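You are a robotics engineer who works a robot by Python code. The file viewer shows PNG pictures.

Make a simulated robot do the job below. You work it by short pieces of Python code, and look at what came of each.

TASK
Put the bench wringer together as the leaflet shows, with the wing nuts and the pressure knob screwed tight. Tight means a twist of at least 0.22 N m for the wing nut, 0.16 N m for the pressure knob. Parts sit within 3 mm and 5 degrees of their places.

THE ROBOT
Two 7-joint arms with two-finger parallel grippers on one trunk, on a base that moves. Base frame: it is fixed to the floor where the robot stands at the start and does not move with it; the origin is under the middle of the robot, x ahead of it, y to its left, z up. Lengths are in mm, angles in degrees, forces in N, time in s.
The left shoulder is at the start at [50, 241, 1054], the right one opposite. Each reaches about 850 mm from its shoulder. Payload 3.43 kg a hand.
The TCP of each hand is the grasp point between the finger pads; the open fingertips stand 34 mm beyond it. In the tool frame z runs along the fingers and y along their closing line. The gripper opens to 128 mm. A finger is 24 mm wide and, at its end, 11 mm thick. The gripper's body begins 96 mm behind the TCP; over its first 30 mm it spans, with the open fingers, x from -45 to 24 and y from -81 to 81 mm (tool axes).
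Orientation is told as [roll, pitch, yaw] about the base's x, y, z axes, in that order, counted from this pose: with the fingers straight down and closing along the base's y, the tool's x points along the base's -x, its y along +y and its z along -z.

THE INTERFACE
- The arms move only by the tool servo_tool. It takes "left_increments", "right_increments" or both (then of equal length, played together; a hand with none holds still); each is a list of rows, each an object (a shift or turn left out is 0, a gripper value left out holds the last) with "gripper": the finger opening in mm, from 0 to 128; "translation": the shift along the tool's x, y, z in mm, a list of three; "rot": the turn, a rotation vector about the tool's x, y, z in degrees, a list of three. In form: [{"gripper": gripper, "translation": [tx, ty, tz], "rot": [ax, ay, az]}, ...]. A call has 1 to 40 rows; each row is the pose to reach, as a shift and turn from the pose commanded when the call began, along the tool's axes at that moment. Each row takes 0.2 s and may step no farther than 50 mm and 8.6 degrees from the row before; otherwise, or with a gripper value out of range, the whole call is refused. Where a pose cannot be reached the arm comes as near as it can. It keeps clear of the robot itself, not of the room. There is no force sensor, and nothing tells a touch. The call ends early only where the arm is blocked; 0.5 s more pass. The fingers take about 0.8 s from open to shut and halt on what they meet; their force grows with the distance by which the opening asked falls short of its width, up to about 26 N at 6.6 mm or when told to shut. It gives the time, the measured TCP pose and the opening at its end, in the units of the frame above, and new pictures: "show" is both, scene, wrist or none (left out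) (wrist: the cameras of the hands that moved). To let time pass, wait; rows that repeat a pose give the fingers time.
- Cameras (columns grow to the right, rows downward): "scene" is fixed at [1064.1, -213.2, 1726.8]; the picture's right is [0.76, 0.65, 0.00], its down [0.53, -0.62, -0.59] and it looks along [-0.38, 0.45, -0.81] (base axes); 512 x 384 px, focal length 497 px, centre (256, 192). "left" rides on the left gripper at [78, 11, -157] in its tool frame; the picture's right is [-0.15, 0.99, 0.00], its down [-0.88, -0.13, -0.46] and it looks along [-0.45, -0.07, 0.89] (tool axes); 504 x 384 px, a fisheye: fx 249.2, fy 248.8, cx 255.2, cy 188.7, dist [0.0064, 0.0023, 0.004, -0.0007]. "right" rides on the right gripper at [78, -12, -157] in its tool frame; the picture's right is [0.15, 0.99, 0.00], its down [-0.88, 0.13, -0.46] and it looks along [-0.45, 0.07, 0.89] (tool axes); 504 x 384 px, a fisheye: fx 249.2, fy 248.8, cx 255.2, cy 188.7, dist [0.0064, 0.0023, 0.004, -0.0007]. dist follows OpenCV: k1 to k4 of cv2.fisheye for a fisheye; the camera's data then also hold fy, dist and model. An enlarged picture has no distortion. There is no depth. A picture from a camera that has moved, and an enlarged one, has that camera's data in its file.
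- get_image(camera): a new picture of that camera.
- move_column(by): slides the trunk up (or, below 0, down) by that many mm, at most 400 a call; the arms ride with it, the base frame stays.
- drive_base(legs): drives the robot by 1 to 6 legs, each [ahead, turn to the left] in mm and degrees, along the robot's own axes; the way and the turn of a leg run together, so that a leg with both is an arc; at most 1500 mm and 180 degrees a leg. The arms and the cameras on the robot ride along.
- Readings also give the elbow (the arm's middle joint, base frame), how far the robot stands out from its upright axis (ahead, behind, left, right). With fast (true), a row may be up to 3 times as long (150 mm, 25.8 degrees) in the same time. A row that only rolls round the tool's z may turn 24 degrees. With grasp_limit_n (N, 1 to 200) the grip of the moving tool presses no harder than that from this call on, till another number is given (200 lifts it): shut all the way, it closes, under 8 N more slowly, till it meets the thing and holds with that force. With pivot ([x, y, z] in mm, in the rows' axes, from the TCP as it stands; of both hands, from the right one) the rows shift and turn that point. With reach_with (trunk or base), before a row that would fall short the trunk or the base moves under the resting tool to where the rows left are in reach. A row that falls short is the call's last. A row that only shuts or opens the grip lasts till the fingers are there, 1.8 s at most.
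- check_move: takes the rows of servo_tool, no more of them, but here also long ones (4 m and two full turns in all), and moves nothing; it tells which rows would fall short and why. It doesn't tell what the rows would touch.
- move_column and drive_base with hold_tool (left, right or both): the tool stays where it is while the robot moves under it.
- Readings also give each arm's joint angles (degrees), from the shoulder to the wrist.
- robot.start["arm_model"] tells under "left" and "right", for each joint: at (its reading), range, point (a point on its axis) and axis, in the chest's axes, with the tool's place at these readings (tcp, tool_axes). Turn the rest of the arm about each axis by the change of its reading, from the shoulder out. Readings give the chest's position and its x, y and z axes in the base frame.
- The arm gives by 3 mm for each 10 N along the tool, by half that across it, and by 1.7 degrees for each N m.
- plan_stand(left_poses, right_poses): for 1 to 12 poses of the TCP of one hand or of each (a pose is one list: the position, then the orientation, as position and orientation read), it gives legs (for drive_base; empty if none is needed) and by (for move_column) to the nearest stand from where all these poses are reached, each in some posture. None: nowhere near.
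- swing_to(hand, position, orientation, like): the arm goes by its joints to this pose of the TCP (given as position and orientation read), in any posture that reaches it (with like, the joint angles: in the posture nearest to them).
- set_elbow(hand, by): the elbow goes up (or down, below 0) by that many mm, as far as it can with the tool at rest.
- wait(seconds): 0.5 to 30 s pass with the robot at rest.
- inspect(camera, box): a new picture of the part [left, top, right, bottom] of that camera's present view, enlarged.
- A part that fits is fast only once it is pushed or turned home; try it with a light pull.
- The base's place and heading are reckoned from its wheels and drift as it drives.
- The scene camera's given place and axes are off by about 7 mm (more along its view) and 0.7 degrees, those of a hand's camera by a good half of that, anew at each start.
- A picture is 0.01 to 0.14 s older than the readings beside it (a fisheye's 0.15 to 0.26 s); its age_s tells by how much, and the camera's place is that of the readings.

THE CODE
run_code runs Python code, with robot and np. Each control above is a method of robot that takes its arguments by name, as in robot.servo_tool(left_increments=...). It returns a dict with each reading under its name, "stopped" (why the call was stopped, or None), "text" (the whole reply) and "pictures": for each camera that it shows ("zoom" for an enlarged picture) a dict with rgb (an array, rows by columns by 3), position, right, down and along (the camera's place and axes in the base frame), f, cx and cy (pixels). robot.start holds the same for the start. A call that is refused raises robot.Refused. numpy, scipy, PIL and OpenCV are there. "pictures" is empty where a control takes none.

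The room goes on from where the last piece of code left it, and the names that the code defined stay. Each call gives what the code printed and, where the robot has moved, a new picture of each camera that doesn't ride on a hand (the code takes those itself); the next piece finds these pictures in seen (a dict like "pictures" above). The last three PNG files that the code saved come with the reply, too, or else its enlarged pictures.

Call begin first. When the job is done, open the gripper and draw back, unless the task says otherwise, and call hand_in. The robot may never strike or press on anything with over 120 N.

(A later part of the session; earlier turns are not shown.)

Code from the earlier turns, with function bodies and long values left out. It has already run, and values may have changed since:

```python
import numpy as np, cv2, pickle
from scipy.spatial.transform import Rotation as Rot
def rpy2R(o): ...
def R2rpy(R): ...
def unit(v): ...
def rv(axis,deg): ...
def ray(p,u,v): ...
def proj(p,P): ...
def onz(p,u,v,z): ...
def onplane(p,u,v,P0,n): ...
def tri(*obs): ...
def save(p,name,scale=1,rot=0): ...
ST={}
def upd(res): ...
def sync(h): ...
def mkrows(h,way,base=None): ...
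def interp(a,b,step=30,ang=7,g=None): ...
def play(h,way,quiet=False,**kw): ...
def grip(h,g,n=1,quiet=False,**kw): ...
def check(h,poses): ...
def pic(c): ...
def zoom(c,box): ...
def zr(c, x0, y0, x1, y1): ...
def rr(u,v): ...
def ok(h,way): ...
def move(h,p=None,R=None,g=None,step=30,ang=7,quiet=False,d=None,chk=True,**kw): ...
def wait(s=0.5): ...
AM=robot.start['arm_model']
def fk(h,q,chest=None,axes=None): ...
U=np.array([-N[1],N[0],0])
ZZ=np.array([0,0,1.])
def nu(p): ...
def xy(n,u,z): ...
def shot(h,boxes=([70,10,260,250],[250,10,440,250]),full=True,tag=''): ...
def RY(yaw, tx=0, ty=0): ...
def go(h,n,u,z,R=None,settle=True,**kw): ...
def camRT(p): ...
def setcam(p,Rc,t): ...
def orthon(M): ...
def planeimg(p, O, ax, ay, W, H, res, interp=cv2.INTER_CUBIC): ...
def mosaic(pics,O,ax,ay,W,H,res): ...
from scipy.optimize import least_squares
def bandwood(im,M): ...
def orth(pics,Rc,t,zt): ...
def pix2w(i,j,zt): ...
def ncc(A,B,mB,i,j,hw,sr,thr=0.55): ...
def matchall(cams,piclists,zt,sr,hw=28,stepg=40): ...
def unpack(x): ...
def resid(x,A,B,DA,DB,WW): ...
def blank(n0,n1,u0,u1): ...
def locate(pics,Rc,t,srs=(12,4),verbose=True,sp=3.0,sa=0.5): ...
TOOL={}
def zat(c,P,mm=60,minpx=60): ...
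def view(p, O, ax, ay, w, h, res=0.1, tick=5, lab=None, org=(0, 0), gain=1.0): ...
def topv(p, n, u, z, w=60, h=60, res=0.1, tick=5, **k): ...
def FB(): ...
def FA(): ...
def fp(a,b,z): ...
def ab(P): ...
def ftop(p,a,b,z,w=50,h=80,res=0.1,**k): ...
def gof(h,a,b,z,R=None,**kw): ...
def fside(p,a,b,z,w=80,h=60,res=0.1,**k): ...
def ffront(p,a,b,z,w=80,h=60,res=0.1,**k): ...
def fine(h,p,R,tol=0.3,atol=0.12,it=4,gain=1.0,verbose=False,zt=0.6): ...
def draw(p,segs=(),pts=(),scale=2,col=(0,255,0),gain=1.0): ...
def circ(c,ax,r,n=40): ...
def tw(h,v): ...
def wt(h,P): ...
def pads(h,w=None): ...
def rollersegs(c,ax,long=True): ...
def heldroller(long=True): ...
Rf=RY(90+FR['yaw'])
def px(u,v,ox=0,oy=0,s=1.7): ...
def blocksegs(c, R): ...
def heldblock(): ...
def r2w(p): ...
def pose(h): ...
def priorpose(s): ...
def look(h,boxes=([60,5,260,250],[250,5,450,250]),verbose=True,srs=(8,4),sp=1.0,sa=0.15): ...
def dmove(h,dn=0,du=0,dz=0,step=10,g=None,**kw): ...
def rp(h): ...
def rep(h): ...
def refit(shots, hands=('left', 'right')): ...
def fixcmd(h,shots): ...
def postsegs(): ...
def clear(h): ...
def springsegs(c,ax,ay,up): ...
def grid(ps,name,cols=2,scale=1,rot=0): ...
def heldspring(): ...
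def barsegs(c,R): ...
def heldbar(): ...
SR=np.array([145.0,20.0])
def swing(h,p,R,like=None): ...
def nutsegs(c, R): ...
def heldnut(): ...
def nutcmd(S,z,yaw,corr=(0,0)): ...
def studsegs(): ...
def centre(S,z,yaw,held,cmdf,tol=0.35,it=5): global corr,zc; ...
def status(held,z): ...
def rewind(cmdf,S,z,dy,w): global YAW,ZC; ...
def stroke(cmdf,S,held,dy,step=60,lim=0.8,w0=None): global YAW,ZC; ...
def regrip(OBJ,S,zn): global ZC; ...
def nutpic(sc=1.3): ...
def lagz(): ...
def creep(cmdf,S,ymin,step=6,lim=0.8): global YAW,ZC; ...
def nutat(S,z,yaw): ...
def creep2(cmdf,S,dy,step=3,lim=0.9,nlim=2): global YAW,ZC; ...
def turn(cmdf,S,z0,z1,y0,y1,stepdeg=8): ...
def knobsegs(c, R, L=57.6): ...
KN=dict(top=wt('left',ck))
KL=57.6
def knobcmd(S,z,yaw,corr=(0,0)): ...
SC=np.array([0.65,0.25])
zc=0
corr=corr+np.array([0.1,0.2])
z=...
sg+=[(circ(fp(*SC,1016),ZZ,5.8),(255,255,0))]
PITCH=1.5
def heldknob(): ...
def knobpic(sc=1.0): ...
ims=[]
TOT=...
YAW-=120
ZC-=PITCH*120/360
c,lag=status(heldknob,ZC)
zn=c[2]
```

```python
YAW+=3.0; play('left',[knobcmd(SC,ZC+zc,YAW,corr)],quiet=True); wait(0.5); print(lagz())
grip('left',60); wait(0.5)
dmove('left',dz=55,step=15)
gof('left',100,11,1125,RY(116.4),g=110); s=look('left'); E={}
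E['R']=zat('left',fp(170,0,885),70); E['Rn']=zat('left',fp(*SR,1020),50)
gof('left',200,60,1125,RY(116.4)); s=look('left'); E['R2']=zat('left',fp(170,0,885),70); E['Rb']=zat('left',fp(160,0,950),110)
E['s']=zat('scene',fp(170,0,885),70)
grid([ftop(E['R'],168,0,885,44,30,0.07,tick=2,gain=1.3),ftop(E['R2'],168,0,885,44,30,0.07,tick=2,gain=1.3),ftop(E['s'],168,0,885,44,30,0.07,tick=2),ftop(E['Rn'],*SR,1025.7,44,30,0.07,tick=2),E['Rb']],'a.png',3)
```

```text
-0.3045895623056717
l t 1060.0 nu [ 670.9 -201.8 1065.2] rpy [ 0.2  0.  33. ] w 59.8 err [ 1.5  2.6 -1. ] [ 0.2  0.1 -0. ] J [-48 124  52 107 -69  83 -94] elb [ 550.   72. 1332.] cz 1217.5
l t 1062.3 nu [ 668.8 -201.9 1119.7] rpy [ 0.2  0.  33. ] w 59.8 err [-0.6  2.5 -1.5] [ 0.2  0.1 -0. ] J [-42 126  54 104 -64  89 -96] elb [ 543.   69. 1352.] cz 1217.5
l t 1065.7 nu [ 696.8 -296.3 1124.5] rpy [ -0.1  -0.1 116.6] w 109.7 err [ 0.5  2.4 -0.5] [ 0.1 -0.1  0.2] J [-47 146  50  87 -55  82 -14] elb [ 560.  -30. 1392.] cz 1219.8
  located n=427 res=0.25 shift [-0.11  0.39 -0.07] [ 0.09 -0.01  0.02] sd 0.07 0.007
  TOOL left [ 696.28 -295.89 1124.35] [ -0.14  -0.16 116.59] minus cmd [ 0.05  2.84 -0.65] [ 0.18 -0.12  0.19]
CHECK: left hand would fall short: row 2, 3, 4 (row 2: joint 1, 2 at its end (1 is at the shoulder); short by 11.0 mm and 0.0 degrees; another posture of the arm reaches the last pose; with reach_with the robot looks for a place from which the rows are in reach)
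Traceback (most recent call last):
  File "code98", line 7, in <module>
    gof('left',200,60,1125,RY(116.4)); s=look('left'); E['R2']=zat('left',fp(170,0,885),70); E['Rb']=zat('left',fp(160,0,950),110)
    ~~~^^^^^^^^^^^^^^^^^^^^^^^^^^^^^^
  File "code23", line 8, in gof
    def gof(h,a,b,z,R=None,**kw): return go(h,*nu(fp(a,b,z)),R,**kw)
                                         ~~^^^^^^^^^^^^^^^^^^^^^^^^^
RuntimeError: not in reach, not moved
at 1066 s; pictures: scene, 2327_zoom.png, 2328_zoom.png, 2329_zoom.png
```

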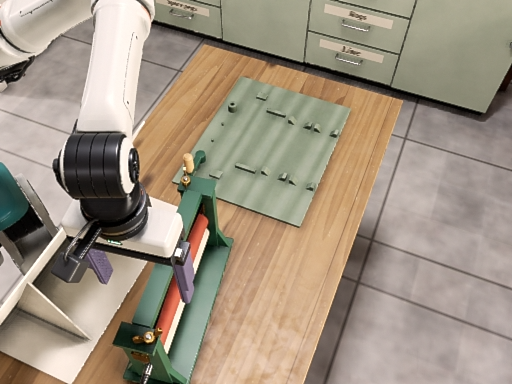

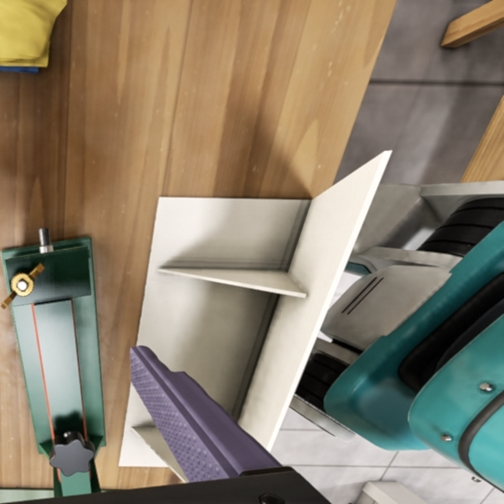

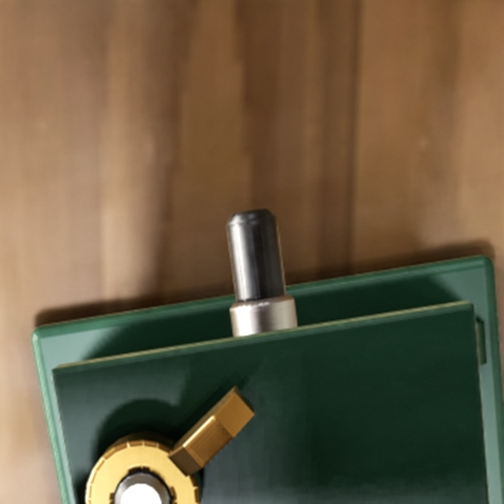

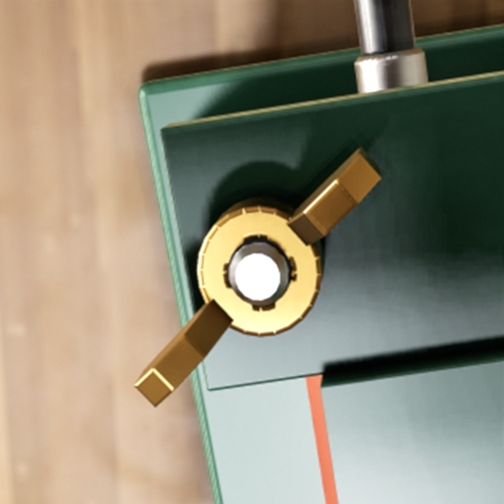

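```python
E['s']=zat('scene',fp(170,0,885),70)
go('left',760,-100,1200,Rf)
swing('left',xy(760,-70,1200),Rf,like=[110,65,-85,80,-80,112,-35])
go('left',680,120,1080,RY(107))
go('left',546,200,990,RY(107)); s=look('left'); s_a=s
CR={'top':zat('left',xy(536,110,835),120)}
go('left',640,200,990,RY(60)); s=look('left'); s_b=s
go('left',730,110,990,RY(197)); s=look('left'); CR['side']=zat('left',xy(536,110,835),130)
fixcmd('left',[s_a,s_b,s])
CR['s']=zat('scene',xy(536,105,840),140)
grid([topv(CR['top'],536,110,832,100,50,0.1),view(CR['side'],xy(536,110,845),U,ZZ,110,90,0.11,org=(110,845))],'a.png',2)
grid([ftop(E['R'],168,0,885,44,30,0.07,tick=2,gain=1.3),ftop(E['s'],168,0,885,44,30,0.07,tick=2),ftop(E['Rn'],*SR,1025.7,44,30,0.07,tick=2)],'b.png',3)
save(CR['s'],'c.png',2)
```

```text
l t 1068.2 nu [ 760.6  -96.7 1199.7] rpy [ -0.1  -0.1 116.6] w 109.7 err [ 0.6  3.3 -0.3] [ 0.1 -0.1  0.2] J [-34 126  45  76 -63 101 -40] elb [ 526.   81. 1371.] cz 1219.8
l t 1074.4 nu [ 760.3  -69.7 1199.3] rpy [  0.3   0.  116.5] w 109.7 err [ 0.3  0.3 -0.7] [-0.   0.3  0.1] J [123  63 -96  76 -81 116 -38] elb [ 546.   92. 1303.] cz 1218.4
l t 1077.0 nu [ 681.   119.8 1079.5] rpy [  0.    0.  107.2] w 109.7 err [ 1.  -0.2 -0.5] [0.  0.  0.2] J [124 102 -99  97 -94 115 -67] elb [ 419.  208. 1194.] cz 1218.3
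l t 1079.3 nu [546.1 201.  989.3] rpy [  0.    0.  107.2] w 109.7 err [ 0.1  1.  -0.7] [0.  0.  0.2] J [ 94 132 -90 113 -91  94 -81] elb [ 247.  224. 1203.] cz 1217.1
  located n=225 res=0.23 shift [ 0.01 -0.7  -0.51] [ 0.03  0.03 -0.05] sd 0.06 0.008
  TOOL left [546.86 200.09 988.33] [ -0.01  -0.03 107.15] minus cmd [ 0.86  0.09 -1.67] [ 0.03 -0.01  0.15]
l t 1081.6 nu [639.4 198.2 990.1] rpy [-0.1  0.2 60. ] w 109.7 err [-0.6 -1.8  0.1] [-0.2  0.1 -0. ] J [  92  115  -89   96  -90   93 -128] elb [ 341.  230. 1212.] cz 1213.9
  located n=304 res=0.25 shift [ 0.53 -0.13  0.41] [ 0.   -0.03 -0.08] sd 0.04 0.006
  TOOL left [640.85 198.19 990.22] [-0.11  0.14 59.92] minus cmd [ 0.85 -1.81  0.22] [-0.18  0.02 -0.08]
l t 1086.5 nu [729.6 109.9 989.8] rpy [   0.    -0.2 -163.1] w 109.7 err [-0.4 -0.1 -0.2] [ 0.   0.2 -0.1] J [ 83  95 -81  88 -89  92  21] elb [ 444.  199. 1216.] cz 1212.4
  located n=248 res=0.22 shift [ 0.49 -0.49  0.91] [-0.02 -0.02  0.05] sd 0.06 0.009
  TOOL left [730.02 110.06 990.59] [  -0.02   -0.2  -162.97] minus cmd [0.02 0.06 0.59] [0.02 0.2  0.03]
cmd fix [ 0.58 -0.55 -0.29] [-0.04  0.07  0.03]
grid shrunk 0.995
at 1086 s; pictures: scene, a.png, b.png, c.png
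```

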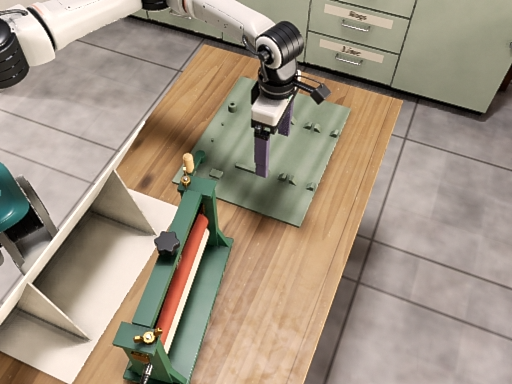

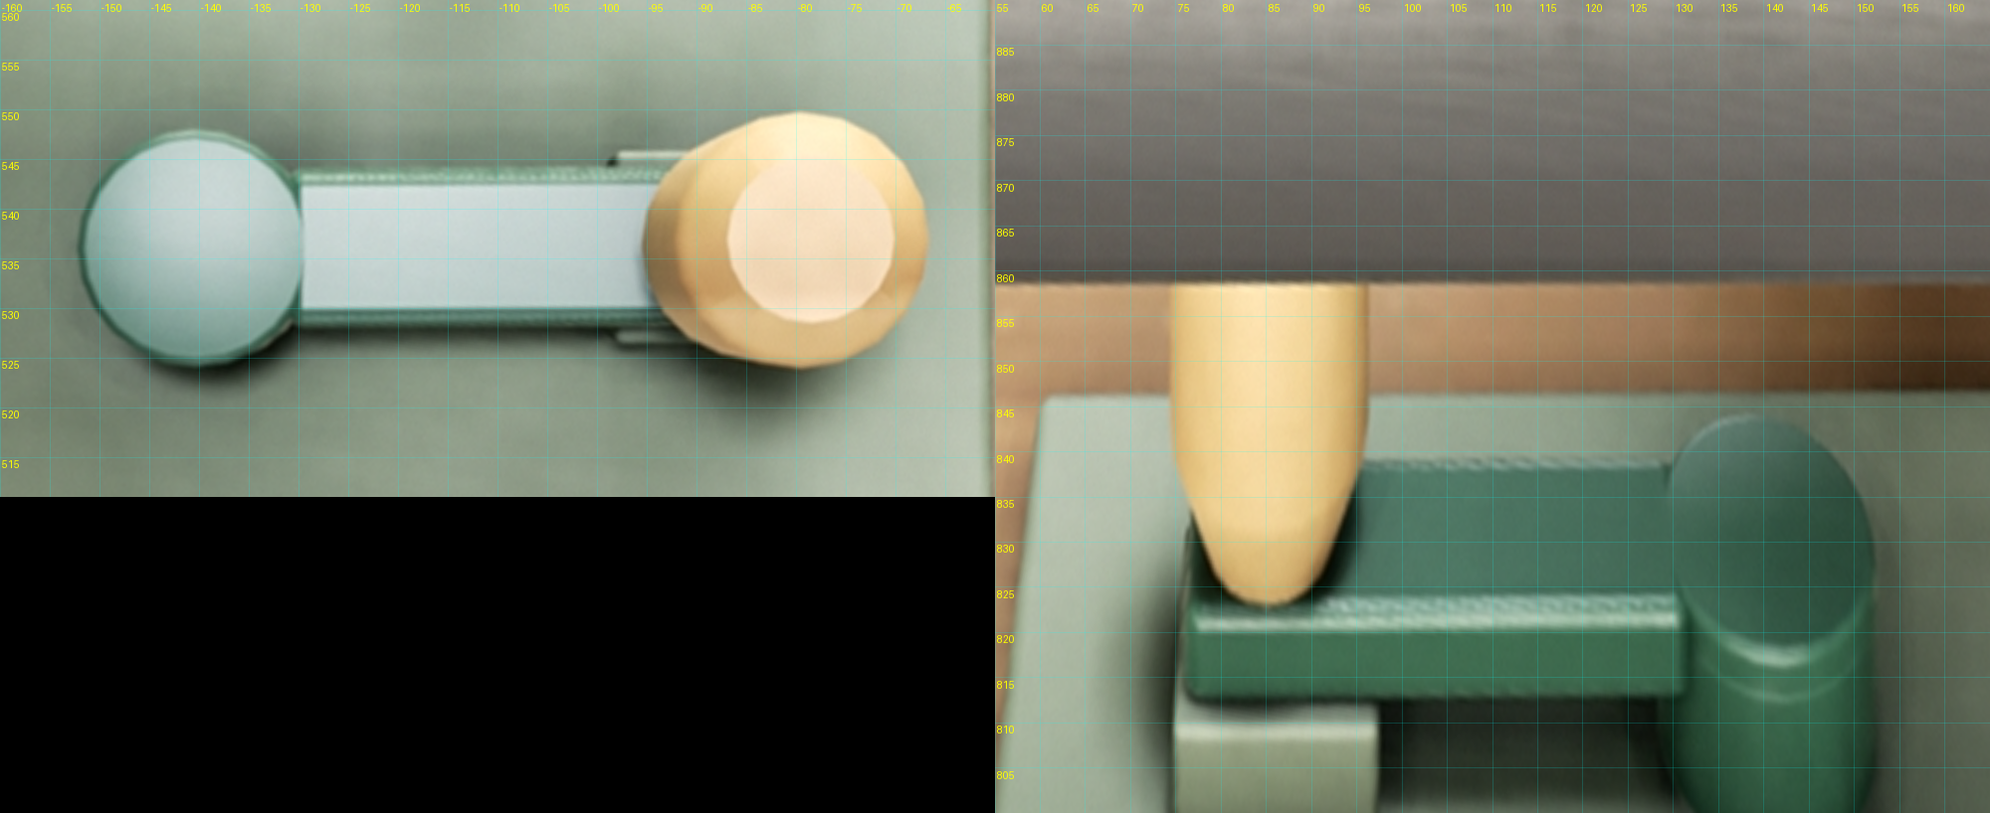

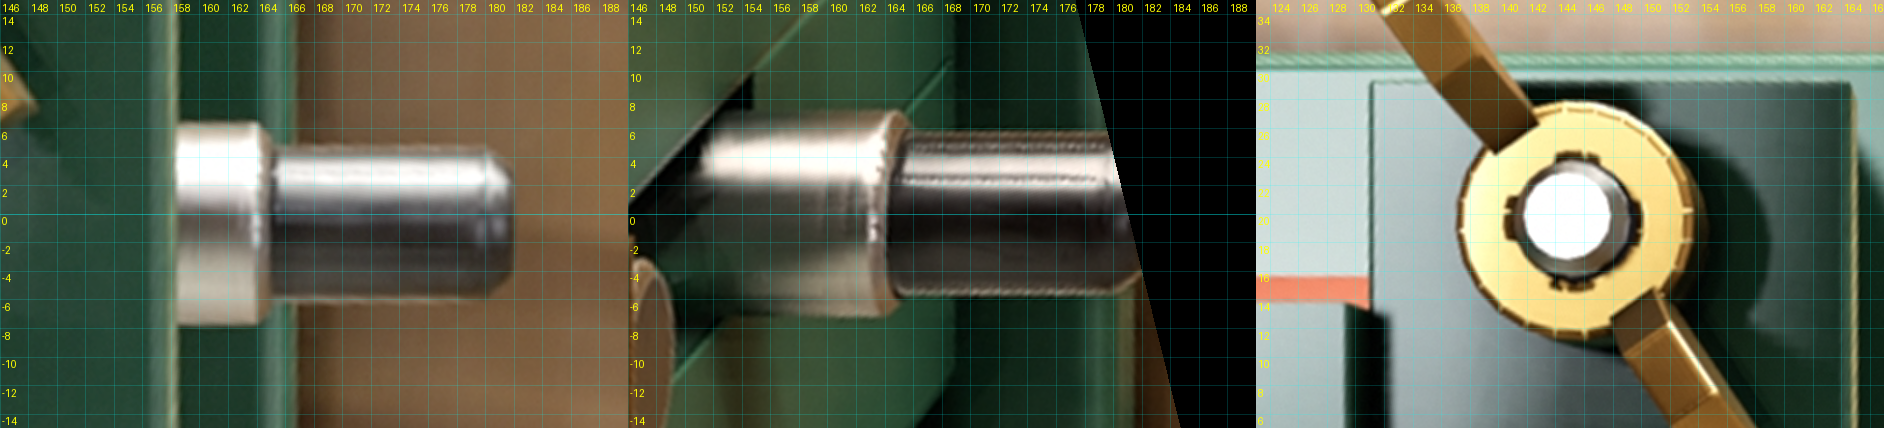

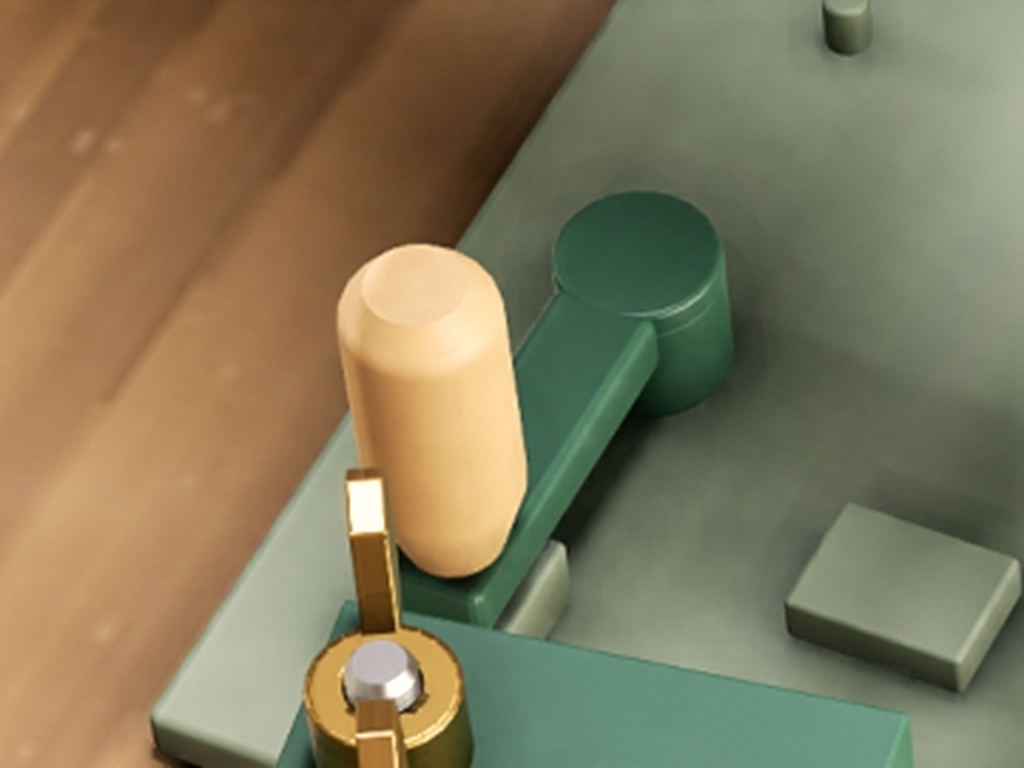

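```python
def frame_from(x,z): x=unit(x); z=unit(z); return np.stack([x,np.cross(z,x),z],1)
lo=np.array([r[0] for r in AM['left']['range']]); hi=np.array([r[1] for r in AM['left']['range']])
def ik(h,p,R,cn_,cu,cz,head,q0):
    A=rv(ZZ,head); ch=xy(cn_,cu,cz)
    def f(q):
        pp,RR,pts=fk(h,q,ch,A.T)
        return np.r_[pp-p,Rot.from_matrix(RR@R.T).as_rotvec(degrees=True)*5,((q-(lo+hi)/2)/((hi-lo)/2))**4*1.0,0.002*max(0,1200-pts[3][2])]
    sol=least_squares(f,np.clip(q0,lo+1,hi-1),bounds=(lo,hi)); return sol.x.round(),np.abs(sol.fun[:6]).max().round(1),nu(fk(h,sol.x,ch,A.T)[2][3]).round()
print(nu(r2w(ST['chest position'])),ST['robot x, y, heading'])
for side in (1,-1):
    Rt=frame_from(side*(U-ZZ),-U-ZZ); pt=xy(536,140.3,827.5)-22*Rt[:,2]
    print('side',side,'pick',[ik('left',pt,Rt,150,-267,1210,-11.2,np.array([95,125,-95,100,-90,90,j7])) for j7 in(side*100,)])
    Re=frame_from(side*(-FA()+ZZ),-FA()-ZZ); pe=fp(183.8+15,0,885)-22*Re[:,2]
    for cn_,cu,hd in [(150,-420,-11),(150,-500,-11),(150,-570,-11),(150,-480,-25),(160,-560,5)]:
        print('  end',cn_,cu,hd,[ik('left',pe,Re,cn_,cu,1210,hd,np.array([85,40,-85,70,-90,100,j7])) for j7 in((140,-150) if side==1 else (0,))])
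```

```text
[ 147.65 -268.61 1212.4 ] [222.4, -207.9, -11.5]
side 1 pick [(array([ -6., 104., -84.,  77.,  22.,  70.,  14.]), np.float64(0.0), array([ 459.,  187., 1267.]))]
  end 150 -420 -11 [(array([  91.,    9., -127.,   52.,  -77.,  105.,  165.]), np.float64(0.0), array([ 596., -345., 1201.])), (array([  87.,   20., -110.,   74.,  -90.,  111., -172.]), np.float64(45.0), array([ 611., -290., 1187.]))]
  end 150 -500 -11 [(array([  95.,   24., -128.,   71.,  -81.,  102.,  169.]), np.float64(0.0), array([ 616., -347., 1221.])), (array([  91.,   31., -118.,   86.,  -90.,  107., -172.]), np.float64(40.5), array([ 618., -314., 1206.]))]
  end 150 -570 -11 [(array([  95.,   37., -126.,   81.,  -89.,  102.,  169.]), np.float64(0.0), array([ 616., -347., 1222.])), (array([  98.,   38., -129.,   95.,  -90.,  100., -172.]), np.float64(43.2), array([ 615., -343., 1234.]))]
  end 150 -480 -25 [(array([  80.,   50., -102.,   81.,  -97.,  115.,  172.]), np.float64(12.3), array([ 655., -310., 1169.])), (array([  90.,   49., -116.,   92.,  -90.,  109., -172.]), np.float64(21.3), array([ 658., -313., 1201.]))]
  end 160 -560 5 [(array([  91.,    9., -125.,   59.,  -87.,  103.,  158.]), np.float64(0.0), array([ 568., -367., 1205.])), (array([  96.,   15., -125.,   85.,  -90.,  100., -172.]), np.float64(65.5), array([ 569., -334., 1228.]))]
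side -1 pick [(array([  53.,  108., -120.,   77.,   -5.,   67., -148.]), np.float64(0.0), array([ 388.,  219., 1250.]))]
  end 150 -420 -11 [(array([  90.,   10., -125.,   52.,  -79.,  106.,  -15.]), np.float64(0.0), array([ 597., -342., 1197.]))]
  end 150 -500 -11 [(array([  94.,   25., -126.,   71.,  -83.,  103.,  -11.]), np.float64(0.0), array([ 616., -344., 1217.]))]
  end 150 -570 -11 [(array([  95.,   37., -126.,   81.,  -89.,  103.,  -11.]), np.float64(0.0), array([ 616., -347., 1221.]))]
  end 150 -480 -25 [(array([  95.,   46., -126.,   85.,  -84.,  104.,   -2.]), np.float64(0.0), array([ 659., -329., 1220.]))]
  end 160 -560 5 [(array([  91.,    9., -125.,   59.,  -87.,  103.,  -22.]), np.float64(0.0), array([ 568., -366., 1204.]))]
at 1086 s; pictures: none, as the robot has not moved
```

```python
Rt=frame_from(-(U-ZZ),-U-ZZ); Rt=rv(ZZ,0.2)@Rt
hub0=xy(536.0,140.3,808.7); pt=hub0+[0,0,19.3]-22*Rt[:,2]
RC0=np.stack([rv(ZZ,0.2)@-U,np.cross(ZZ,rv(ZZ,0.2)@-U),ZZ],1)   # arm dir, side, axis
def cranksegs(c,R):
    P=lambda x,y,z:c+R@np.array([x,y,z])
    return [circ(c,R[:,2],11.6),circ(P(0,0,22.3),R[:,2],11.2),np.array([P(x,y,22.3) for x,y in[(9,6.5),(63,6.5),(63,-6.5),(9,-6.5)]]),circ(P(55,0,76),R[:,2],7),circ(P(55,0,69),R[:,2],10.8)]
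go('left',640,200,990,RY(107),g=38)
go('left',*nu(pt+[0,0,110]),Rt); print(clear('left'))
go('left',*nu(pt+[0,0,40]),Rt)
s=look('left'); sg=cranksegs(hub0,RC0)
grid([draw(zat('left',hub0+xy(0,-20,30),130),sg+pads('left'),scale=1.6,gain=1.3),draw(zat('scene',hub0+xy(0,-20,30),160),sg,scale=1.8)],'a.png')
```

```text
l t 1089.9 nu [640.  200.6 990.3] rpy [ -0.2  -0.1 107. ] w 38.2 err [-0.   0.6  0.3] [ 0.1 -0.2 -0. ] J [ 81 116 -82  97 -86  89 -81] elb [ 339.  231. 1228.] cz 1208.7
l t 1092.2 nu [534.4 157.3 952.8] rpy [ -0.2  45.2 107. ] w 38.2 err [-1.6  1.4 -0.8] [-0.2 -0.1 -0.1] J [  98  131 -106   86  -51   93 -108] elb [ 255.  227. 1177.] cz 1208.5
254.0
l t 1093.7 nu [535.7 156.8 882.6] rpy [ -0.2  45.1 107. ] w 38.2 err [-0.2  0.9 -1. ] [-0.1 -0.1 -0.1] J [ 105  129 -120   81  -54   87 -116] elb [ 273.  228. 1154.] cz 1209.5
  located n=240 res=0.24 shift [ 0.37 -0.47  0.73] [ 0.02 -0.02 -0.01] sd 0.04 0.005
  TOOL left [536.54 156.5  883.42] [ -0.2   45.09 107.  ] minus cmd [ 0.59  0.64 -0.14] [-0.09 -0.14 -0.06]
at 1094 s; pictures: scene, a.png
```

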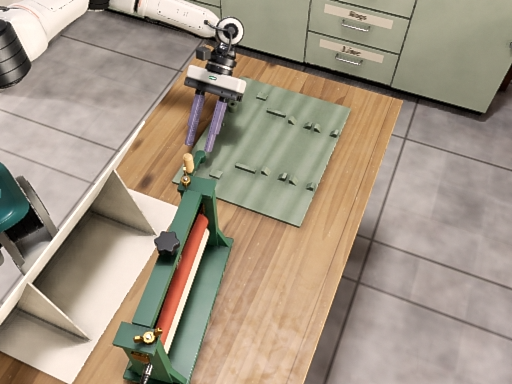

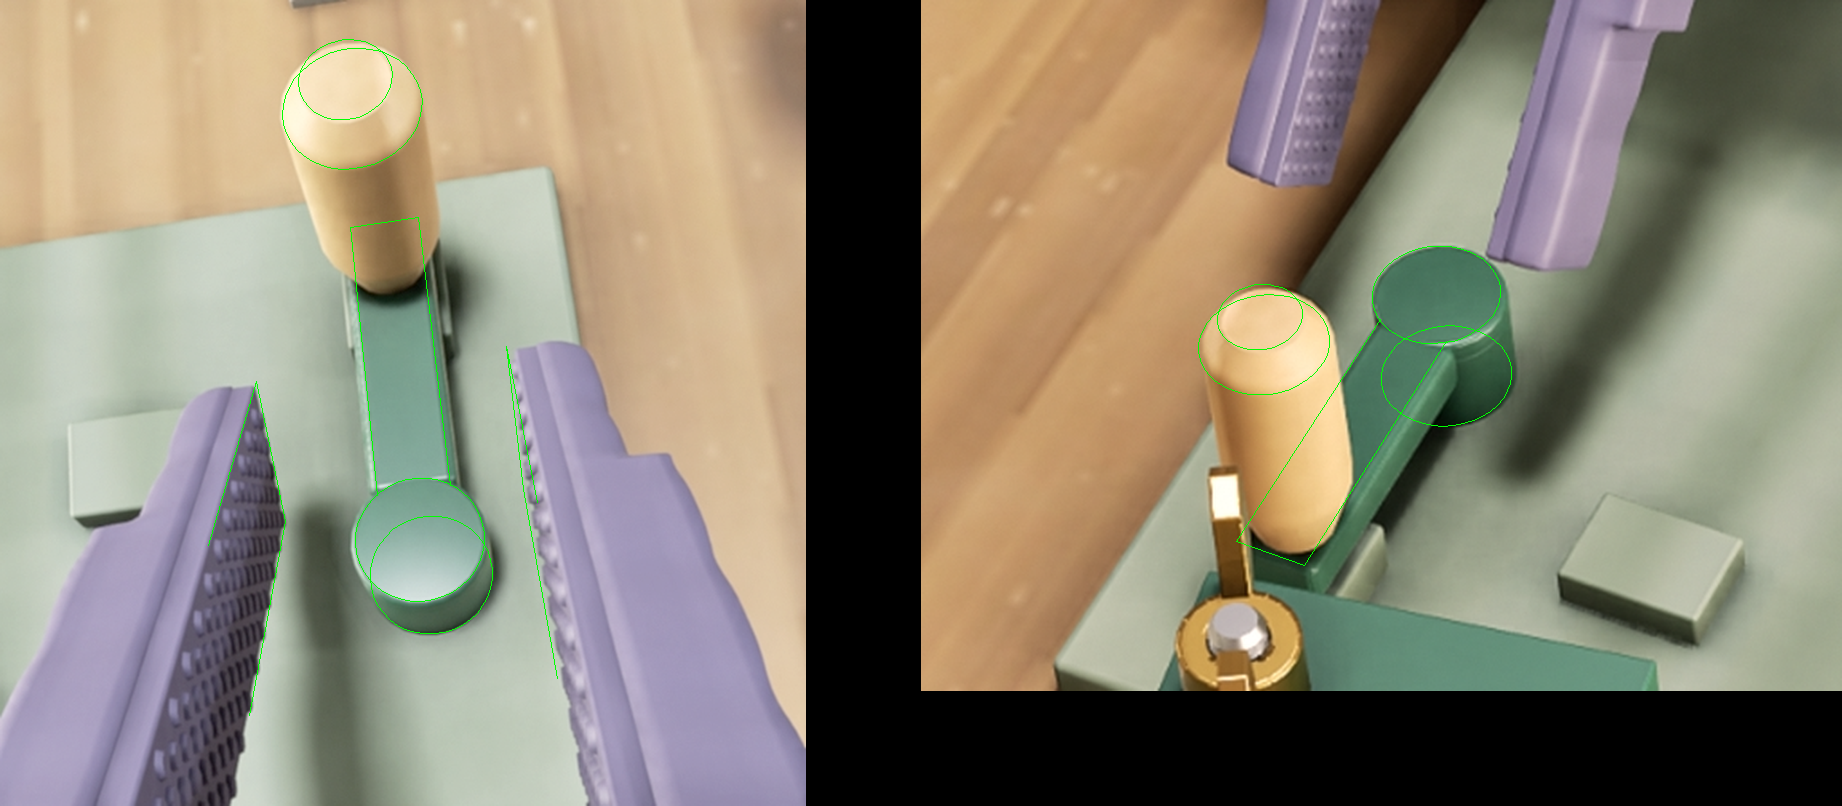

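```python
import inspect as _insp
move('left',pt+np.array([0,0,15.]),Rt,step=8)
s=look('left')
p1=zat('left',hub0+np.array([0,0,15]),70)
p2=zat('scene',hub0+np.array([0,0,30]),110)
print(type(p1),p1.keys())
d1=draw(p1,cranksegs(hub0,RC0)+list(pads('left')),scale=2); d2=draw(p2,cranksegs(hub0,RC0)+list(pads('left')),scale=2)
grid([d1,d2],'a.png')
```

```text
l t 1094.8 nu [536.1 157.4 857.4] rpy [ -0.1  45.1 107.1] w 38.2 err [ 0.2  1.6 -1.2] [-0.1 -0.1 -0. ] J [ 108  128 -126   78  -54   85 -118] elb [ 282.  221. 1142.] cz 1209.5
  located n=222 res=0.24 shift [ 0.56 -0.48  1.66] [-0.07  0.05 -0.03] sd 0.05 0.006
  TOOL left [536.1  156.5  859.41] [ -0.12  45.16 107.09] minus cmd [0.15 0.65 0.86] [-0.16 -0.08 -0.03]
<class 'dict'> dict_keys(['position', 'right', 'down', 'along', 'f', 'cx', 'cy', 'age_s', 'rgb'])
grid shrunk 0.9716796875
at 1095 s; pictures: scene, a.png
```

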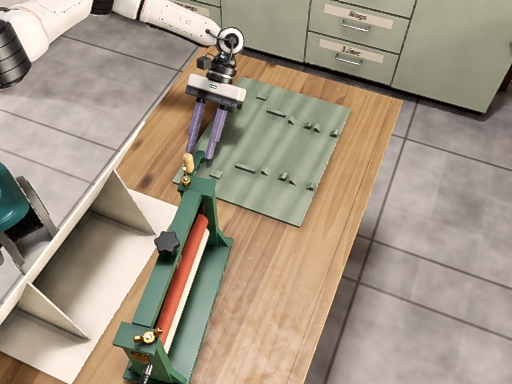

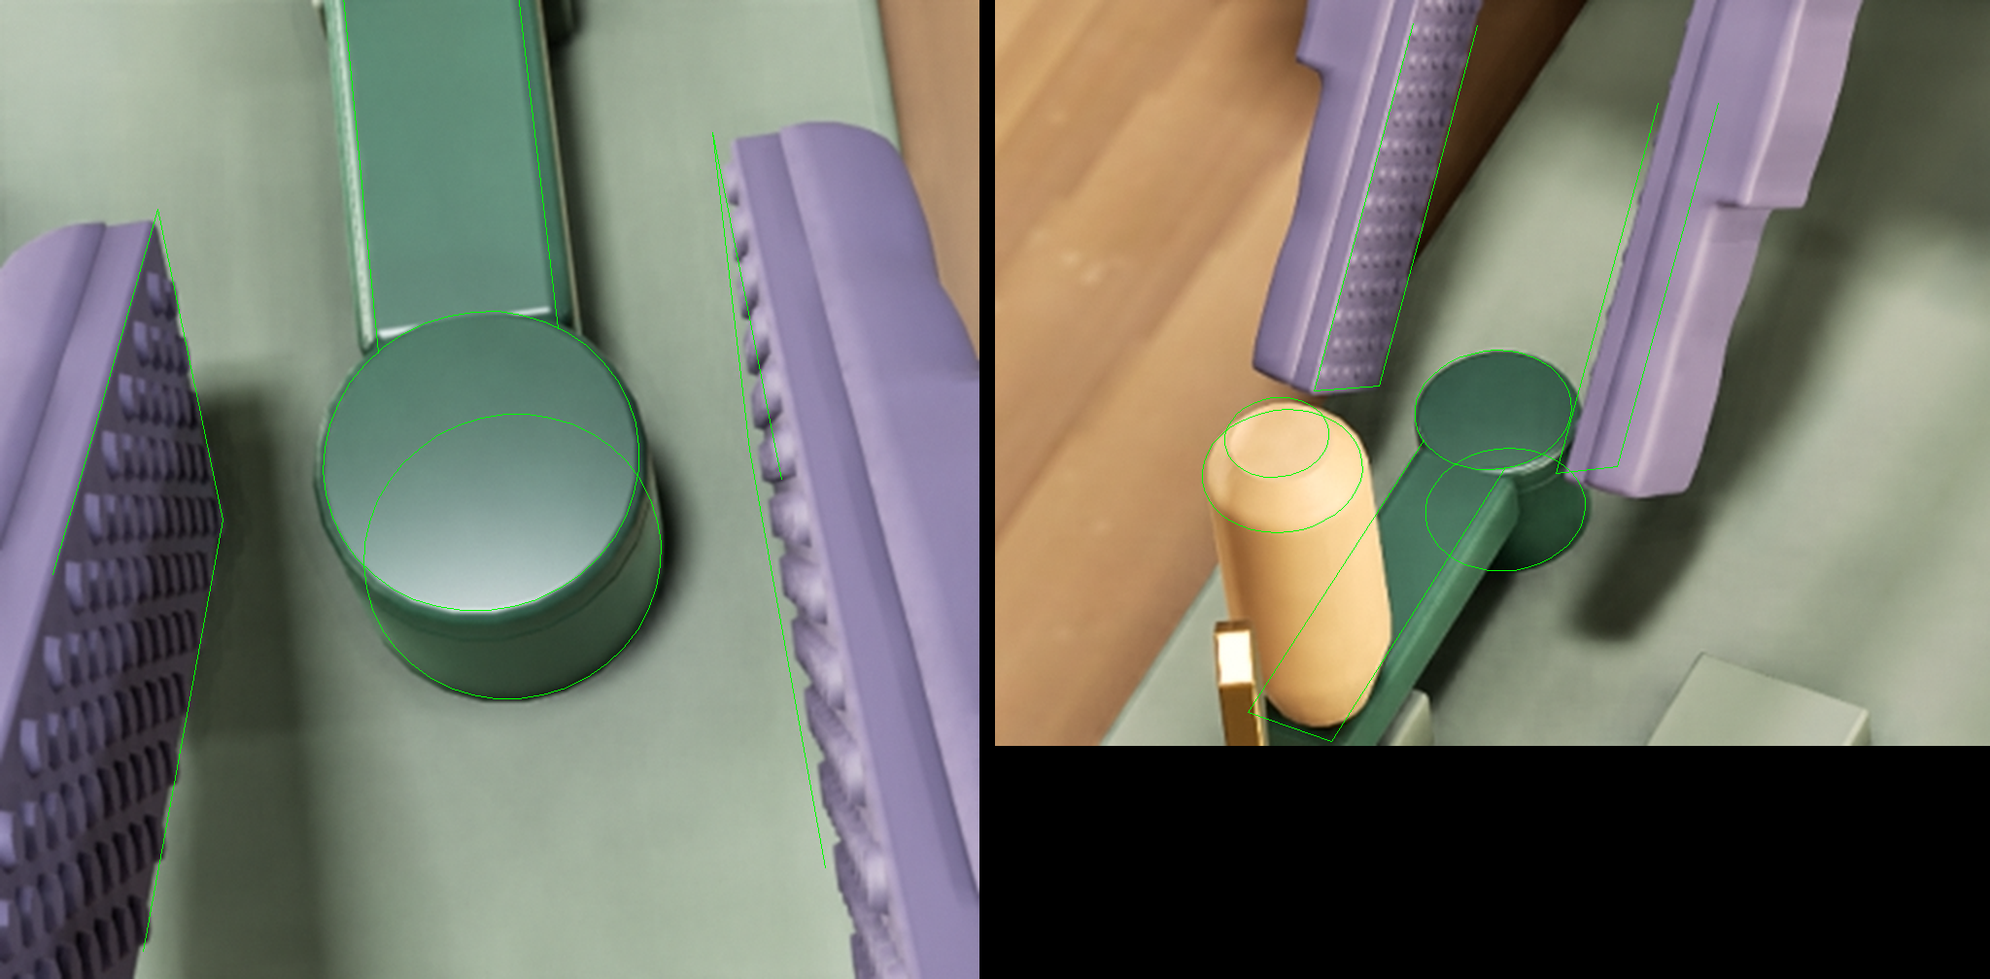

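```python
move('left',pt+np.array([-0.1,-0.4,-0.3]),Rt,step=4)
s=look('left')
print(TOOL['left'][0]-pt)
c_t=wt('left',hub0); R_t=TOOL['left'][1].T@RC0
print(c_t,R_t)
p1=zat('left',hub0+np.array([0,0,15]),70)
p2=zat('scene',hub0+np.array([0,0,20]),90)
d1=draw(p1,cranksegs(hub0,RC0)+list(pads('left')),scale=1.8); d2=draw(p2,cranksegs(hub0,RC0)+list(pads('left')),scale=1.8)
grid([d1,d2],'a.png')
```

```text
l t 1096.1 nu [535.1 156.9 843.6] rpy [ -0.1  45.1 107.1] w 38.2 err [-0.6  1.4  0.3] [-0.1 -0.1 -0. ] J [ 109  127 -129   76  -54   84 -120] elb [ 283.  224. 1139.] cz 1209.5
  located n=204 res=0.21 shift [ 0.34 -0.66  0.34] [ 0.03 -0.   -0.07] sd 0.04 0.006
  TOOL left [535.84 155.67 843.15] [ -0.13  45.12 107.03] minus cmd [ 0.11  0.16 -0.11] [-0.12 -0.09 -0.08]
[-0.04 -0.21 -0.41]
[-13.56  -0.07  35.2 ] [[ 0.71 -0.    0.71]
 [-0.   -1.   -0.  ]
 [ 0.71  0.   -0.71]]
at 1096 s; pictures: scene, a.png
```

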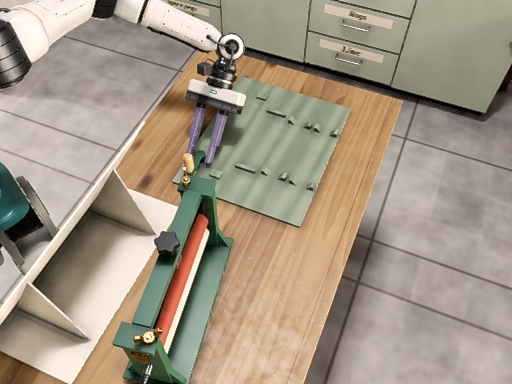

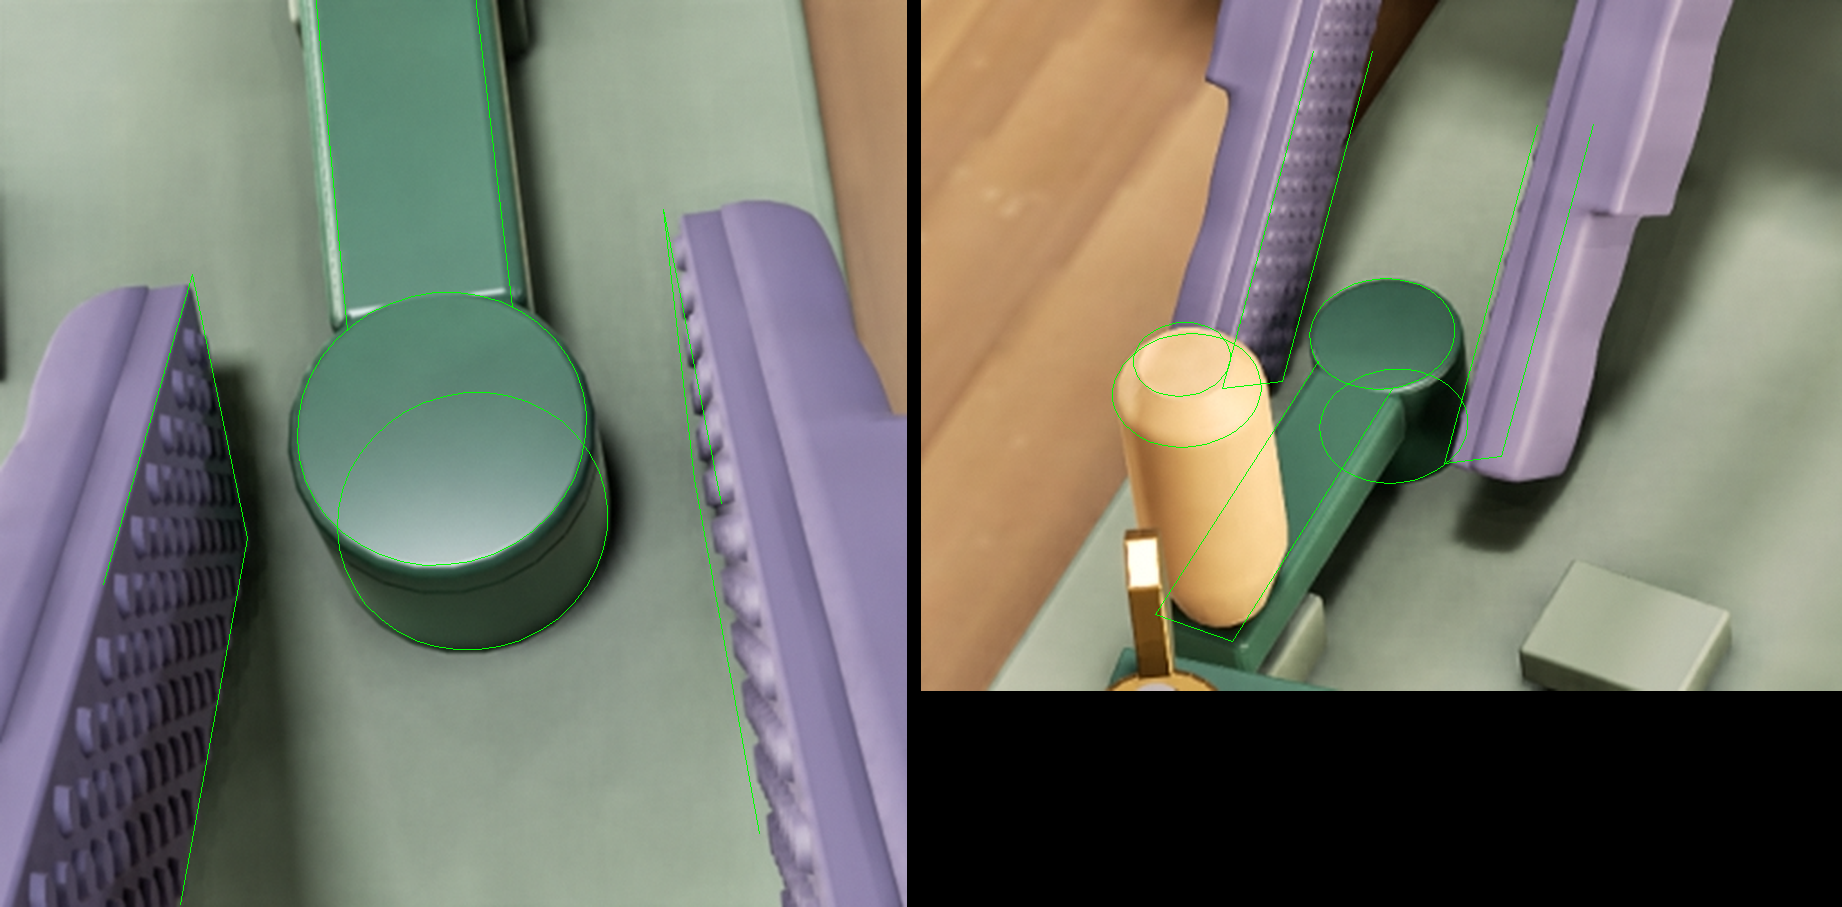

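```python
grip('left',0,n=2)
s=look('left')
def crank_w(): 
    return tw('left',c_t), TOOL['left'][1]@R_t
def showcrank(name='a.png',mm=110):
    c,R=crank_w()
    p1=zat('left',c+R@np.array([22,0,30]),mm)
    p2=zat('scene',c+R@np.array([25,0,35]),130)
    d1=draw(p1,cranksegs(c,R),scale=1.8); d2=draw(p2,cranksegs(c,R),scale=1.8)
    grid([d1,d2],name); return p1,p2
c_t=wt('left',hub0); R_t=TOOL['left'][1].T@RC0; print(c_t)
pA=showcrank('a.png')
dmove('left',0,0,6,step=2)
s=look('left')
pB=showcrank('b.png')
```

```text
l t 1097.0 nu [535.2 156.9 843.6] rpy [ -0.1  45.1 107.1] w 23.5 err [-0.5  1.3  0.3] [-0.1 -0.1 -0. ] J [ 109  127 -129   76  -54   84 -120] elb [ 283.  224. 1139.] cz 1209.5
  located n=208 res=0.26 shift [-0.01 -0.42  0.18] [ 0.01 -0.02 -0.04] sd 0.05 0.007
  TOOL left [535.7  155.85 843.02] [ -0.16  45.15 107.06] minus cmd [-0.03  0.35 -0.23] [-0.15 -0.11 -0.03]
[-13.36  -0.18  35.23]
l t 1098.5 nu [535.4 156.3 849.3] rpy [ -0.1  45.  107.1] w 23.5 err [-0.3  0.8  0. ] [ 0.  -0.1 -0. ] J [ 108  128 -128   77  -54   84 -119] elb [ 282.  226. 1139.] cz 1209.5
  located n=221 res=0.22 shift [ 0.27 -0.71 -0.09] [ 0.03  0.01 -0.04] sd 0.04 0.006
  TOOL left [535.9  155.57 849.37] [ -0.14  45.   107.05] minus cmd [0.17 0.07 0.11] [-0.   -0.1  -0.05]
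at 1099 s; pictures: scene, a.png, b.png
```

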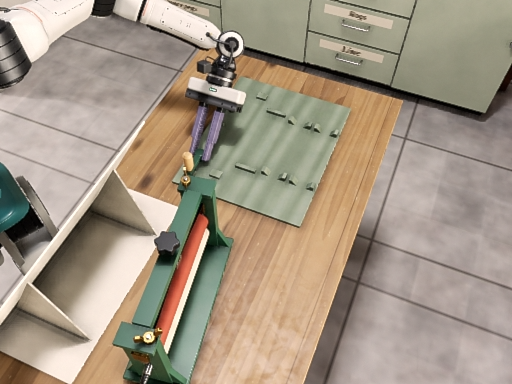

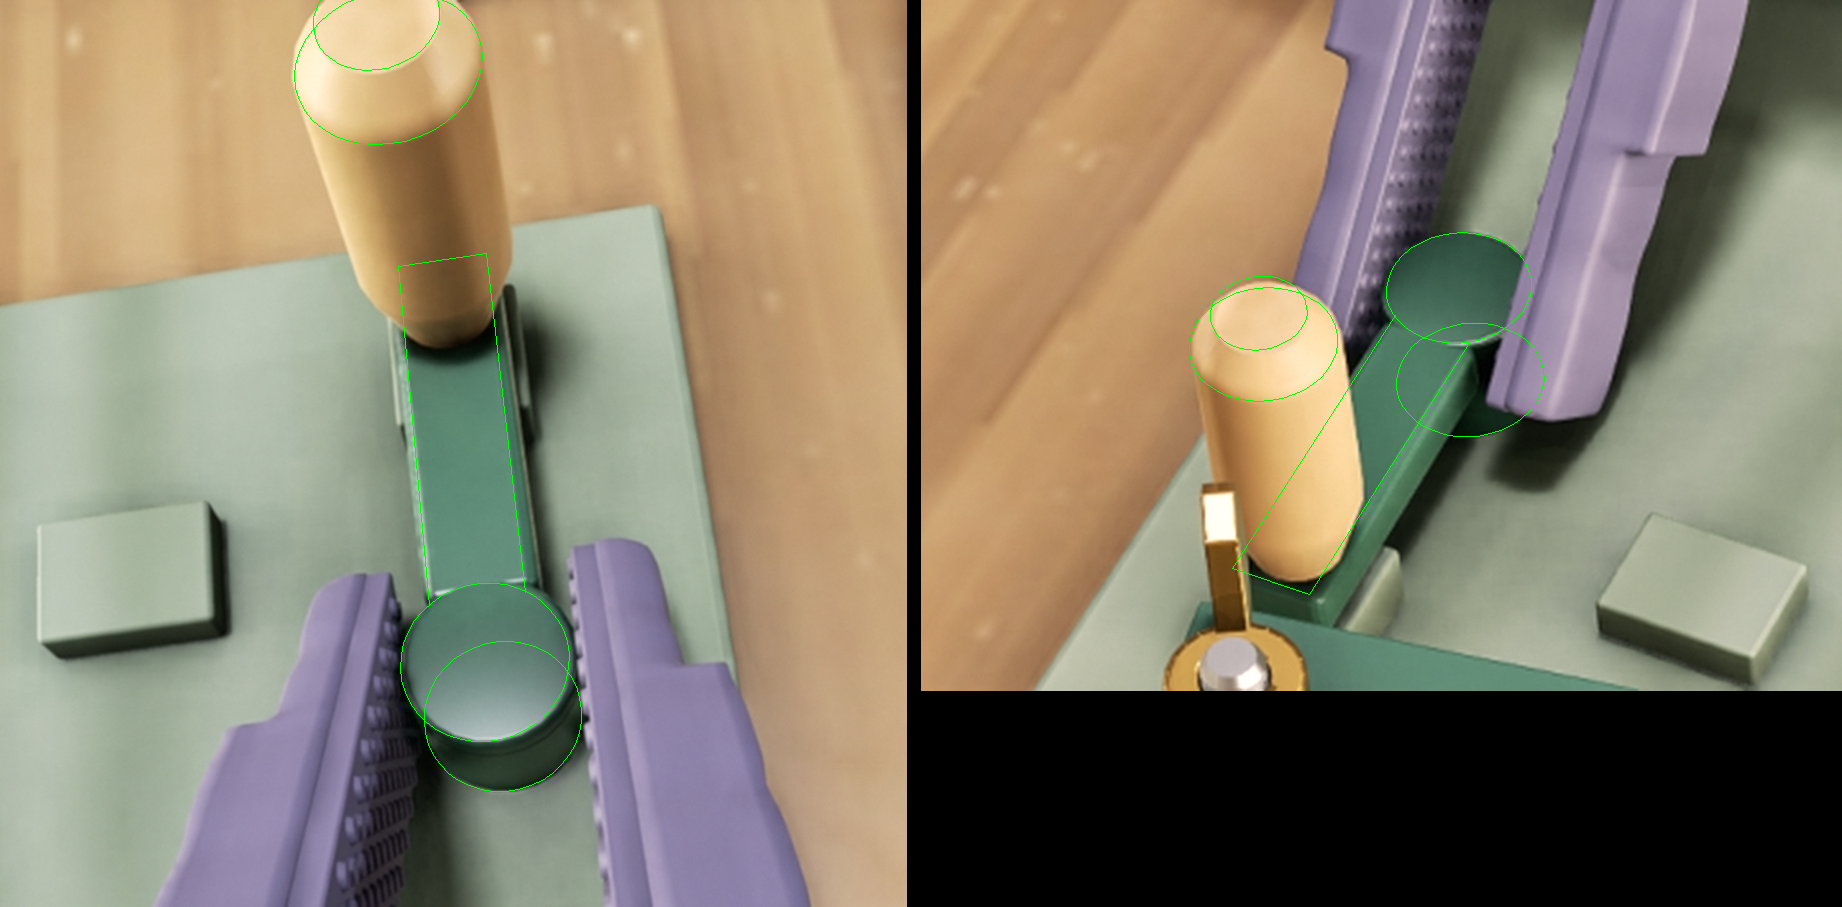

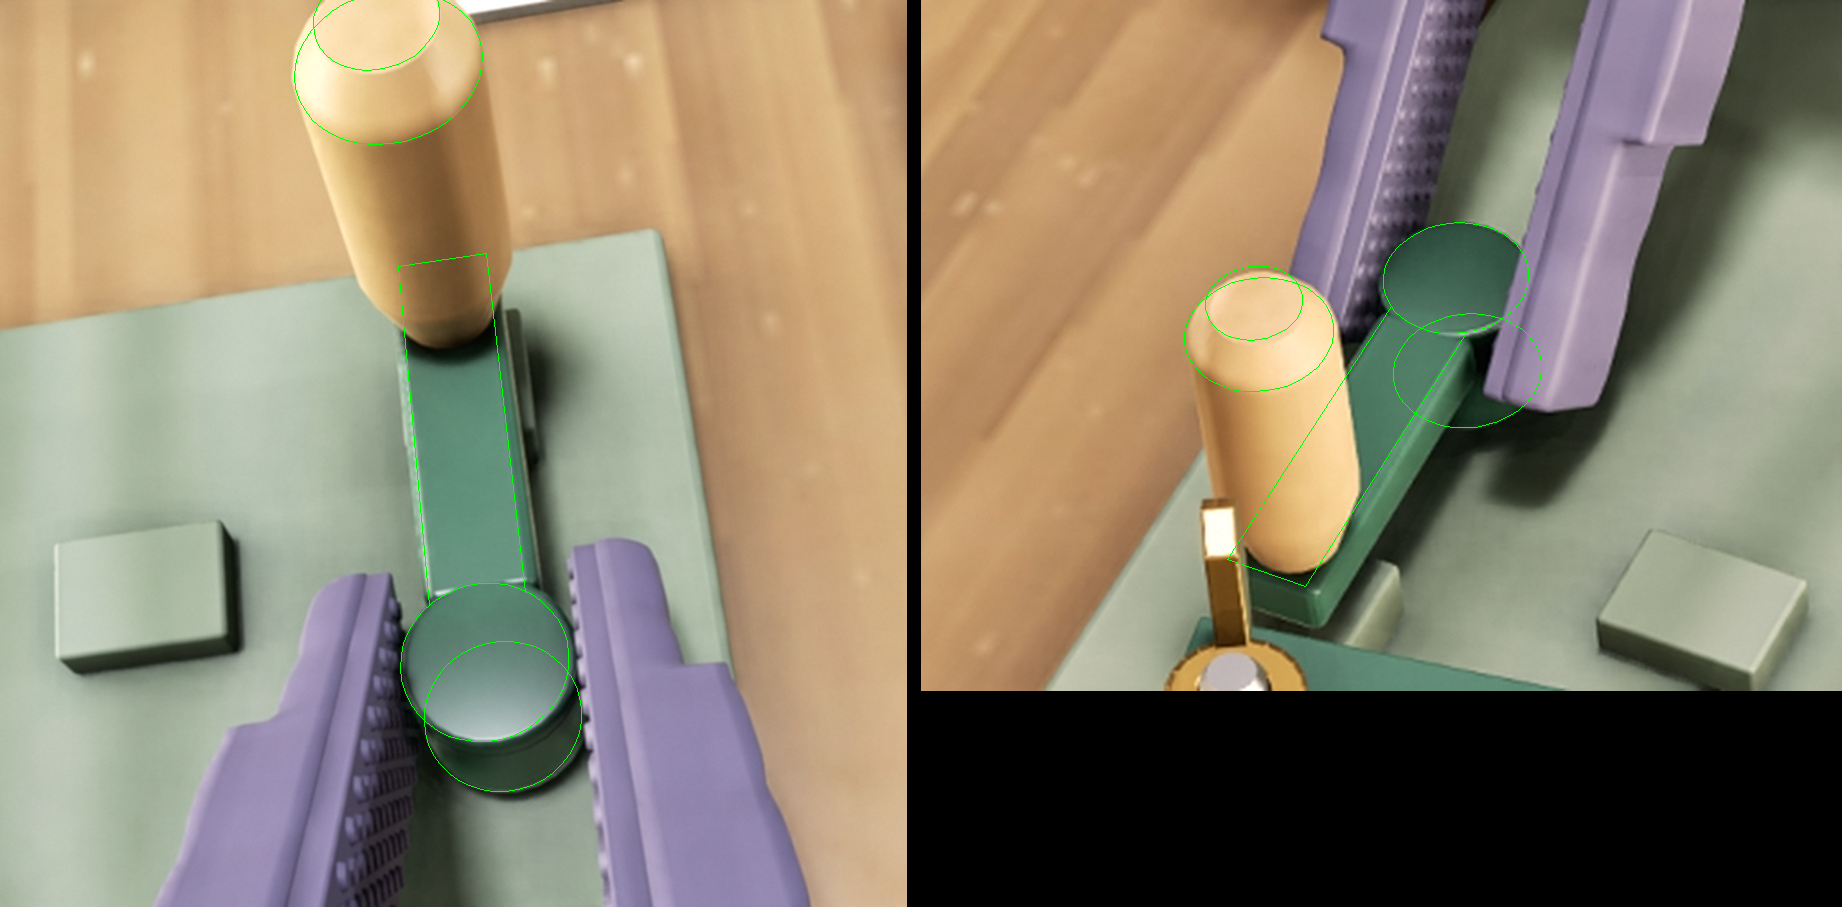

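```python
dmove('left',0,0,24,step=4)
dmove('left',0,0,120,step=15)
s=look('left')
pB=showcrank('b.png')
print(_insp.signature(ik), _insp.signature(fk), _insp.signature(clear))
print(ST.keys())
print(nu(fp(184,0,885)))
```

```text
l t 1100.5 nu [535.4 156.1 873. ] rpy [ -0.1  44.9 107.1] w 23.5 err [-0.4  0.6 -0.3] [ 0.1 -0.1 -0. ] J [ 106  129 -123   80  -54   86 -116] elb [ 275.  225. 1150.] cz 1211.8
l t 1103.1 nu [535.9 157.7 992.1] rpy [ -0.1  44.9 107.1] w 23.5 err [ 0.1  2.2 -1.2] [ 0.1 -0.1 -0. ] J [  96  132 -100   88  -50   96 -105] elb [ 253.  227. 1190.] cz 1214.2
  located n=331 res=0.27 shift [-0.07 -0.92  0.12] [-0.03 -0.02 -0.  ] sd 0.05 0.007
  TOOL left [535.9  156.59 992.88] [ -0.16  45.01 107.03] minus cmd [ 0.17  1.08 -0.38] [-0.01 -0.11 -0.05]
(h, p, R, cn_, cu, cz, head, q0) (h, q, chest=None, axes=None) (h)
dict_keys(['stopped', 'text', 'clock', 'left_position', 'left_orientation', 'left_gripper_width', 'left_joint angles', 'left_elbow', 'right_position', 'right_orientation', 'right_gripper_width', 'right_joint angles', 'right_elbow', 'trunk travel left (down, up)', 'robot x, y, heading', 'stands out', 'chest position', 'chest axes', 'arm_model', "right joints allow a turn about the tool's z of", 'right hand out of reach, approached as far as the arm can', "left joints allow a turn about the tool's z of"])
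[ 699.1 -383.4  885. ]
at 1103 s; pictures: scene, b.png
```

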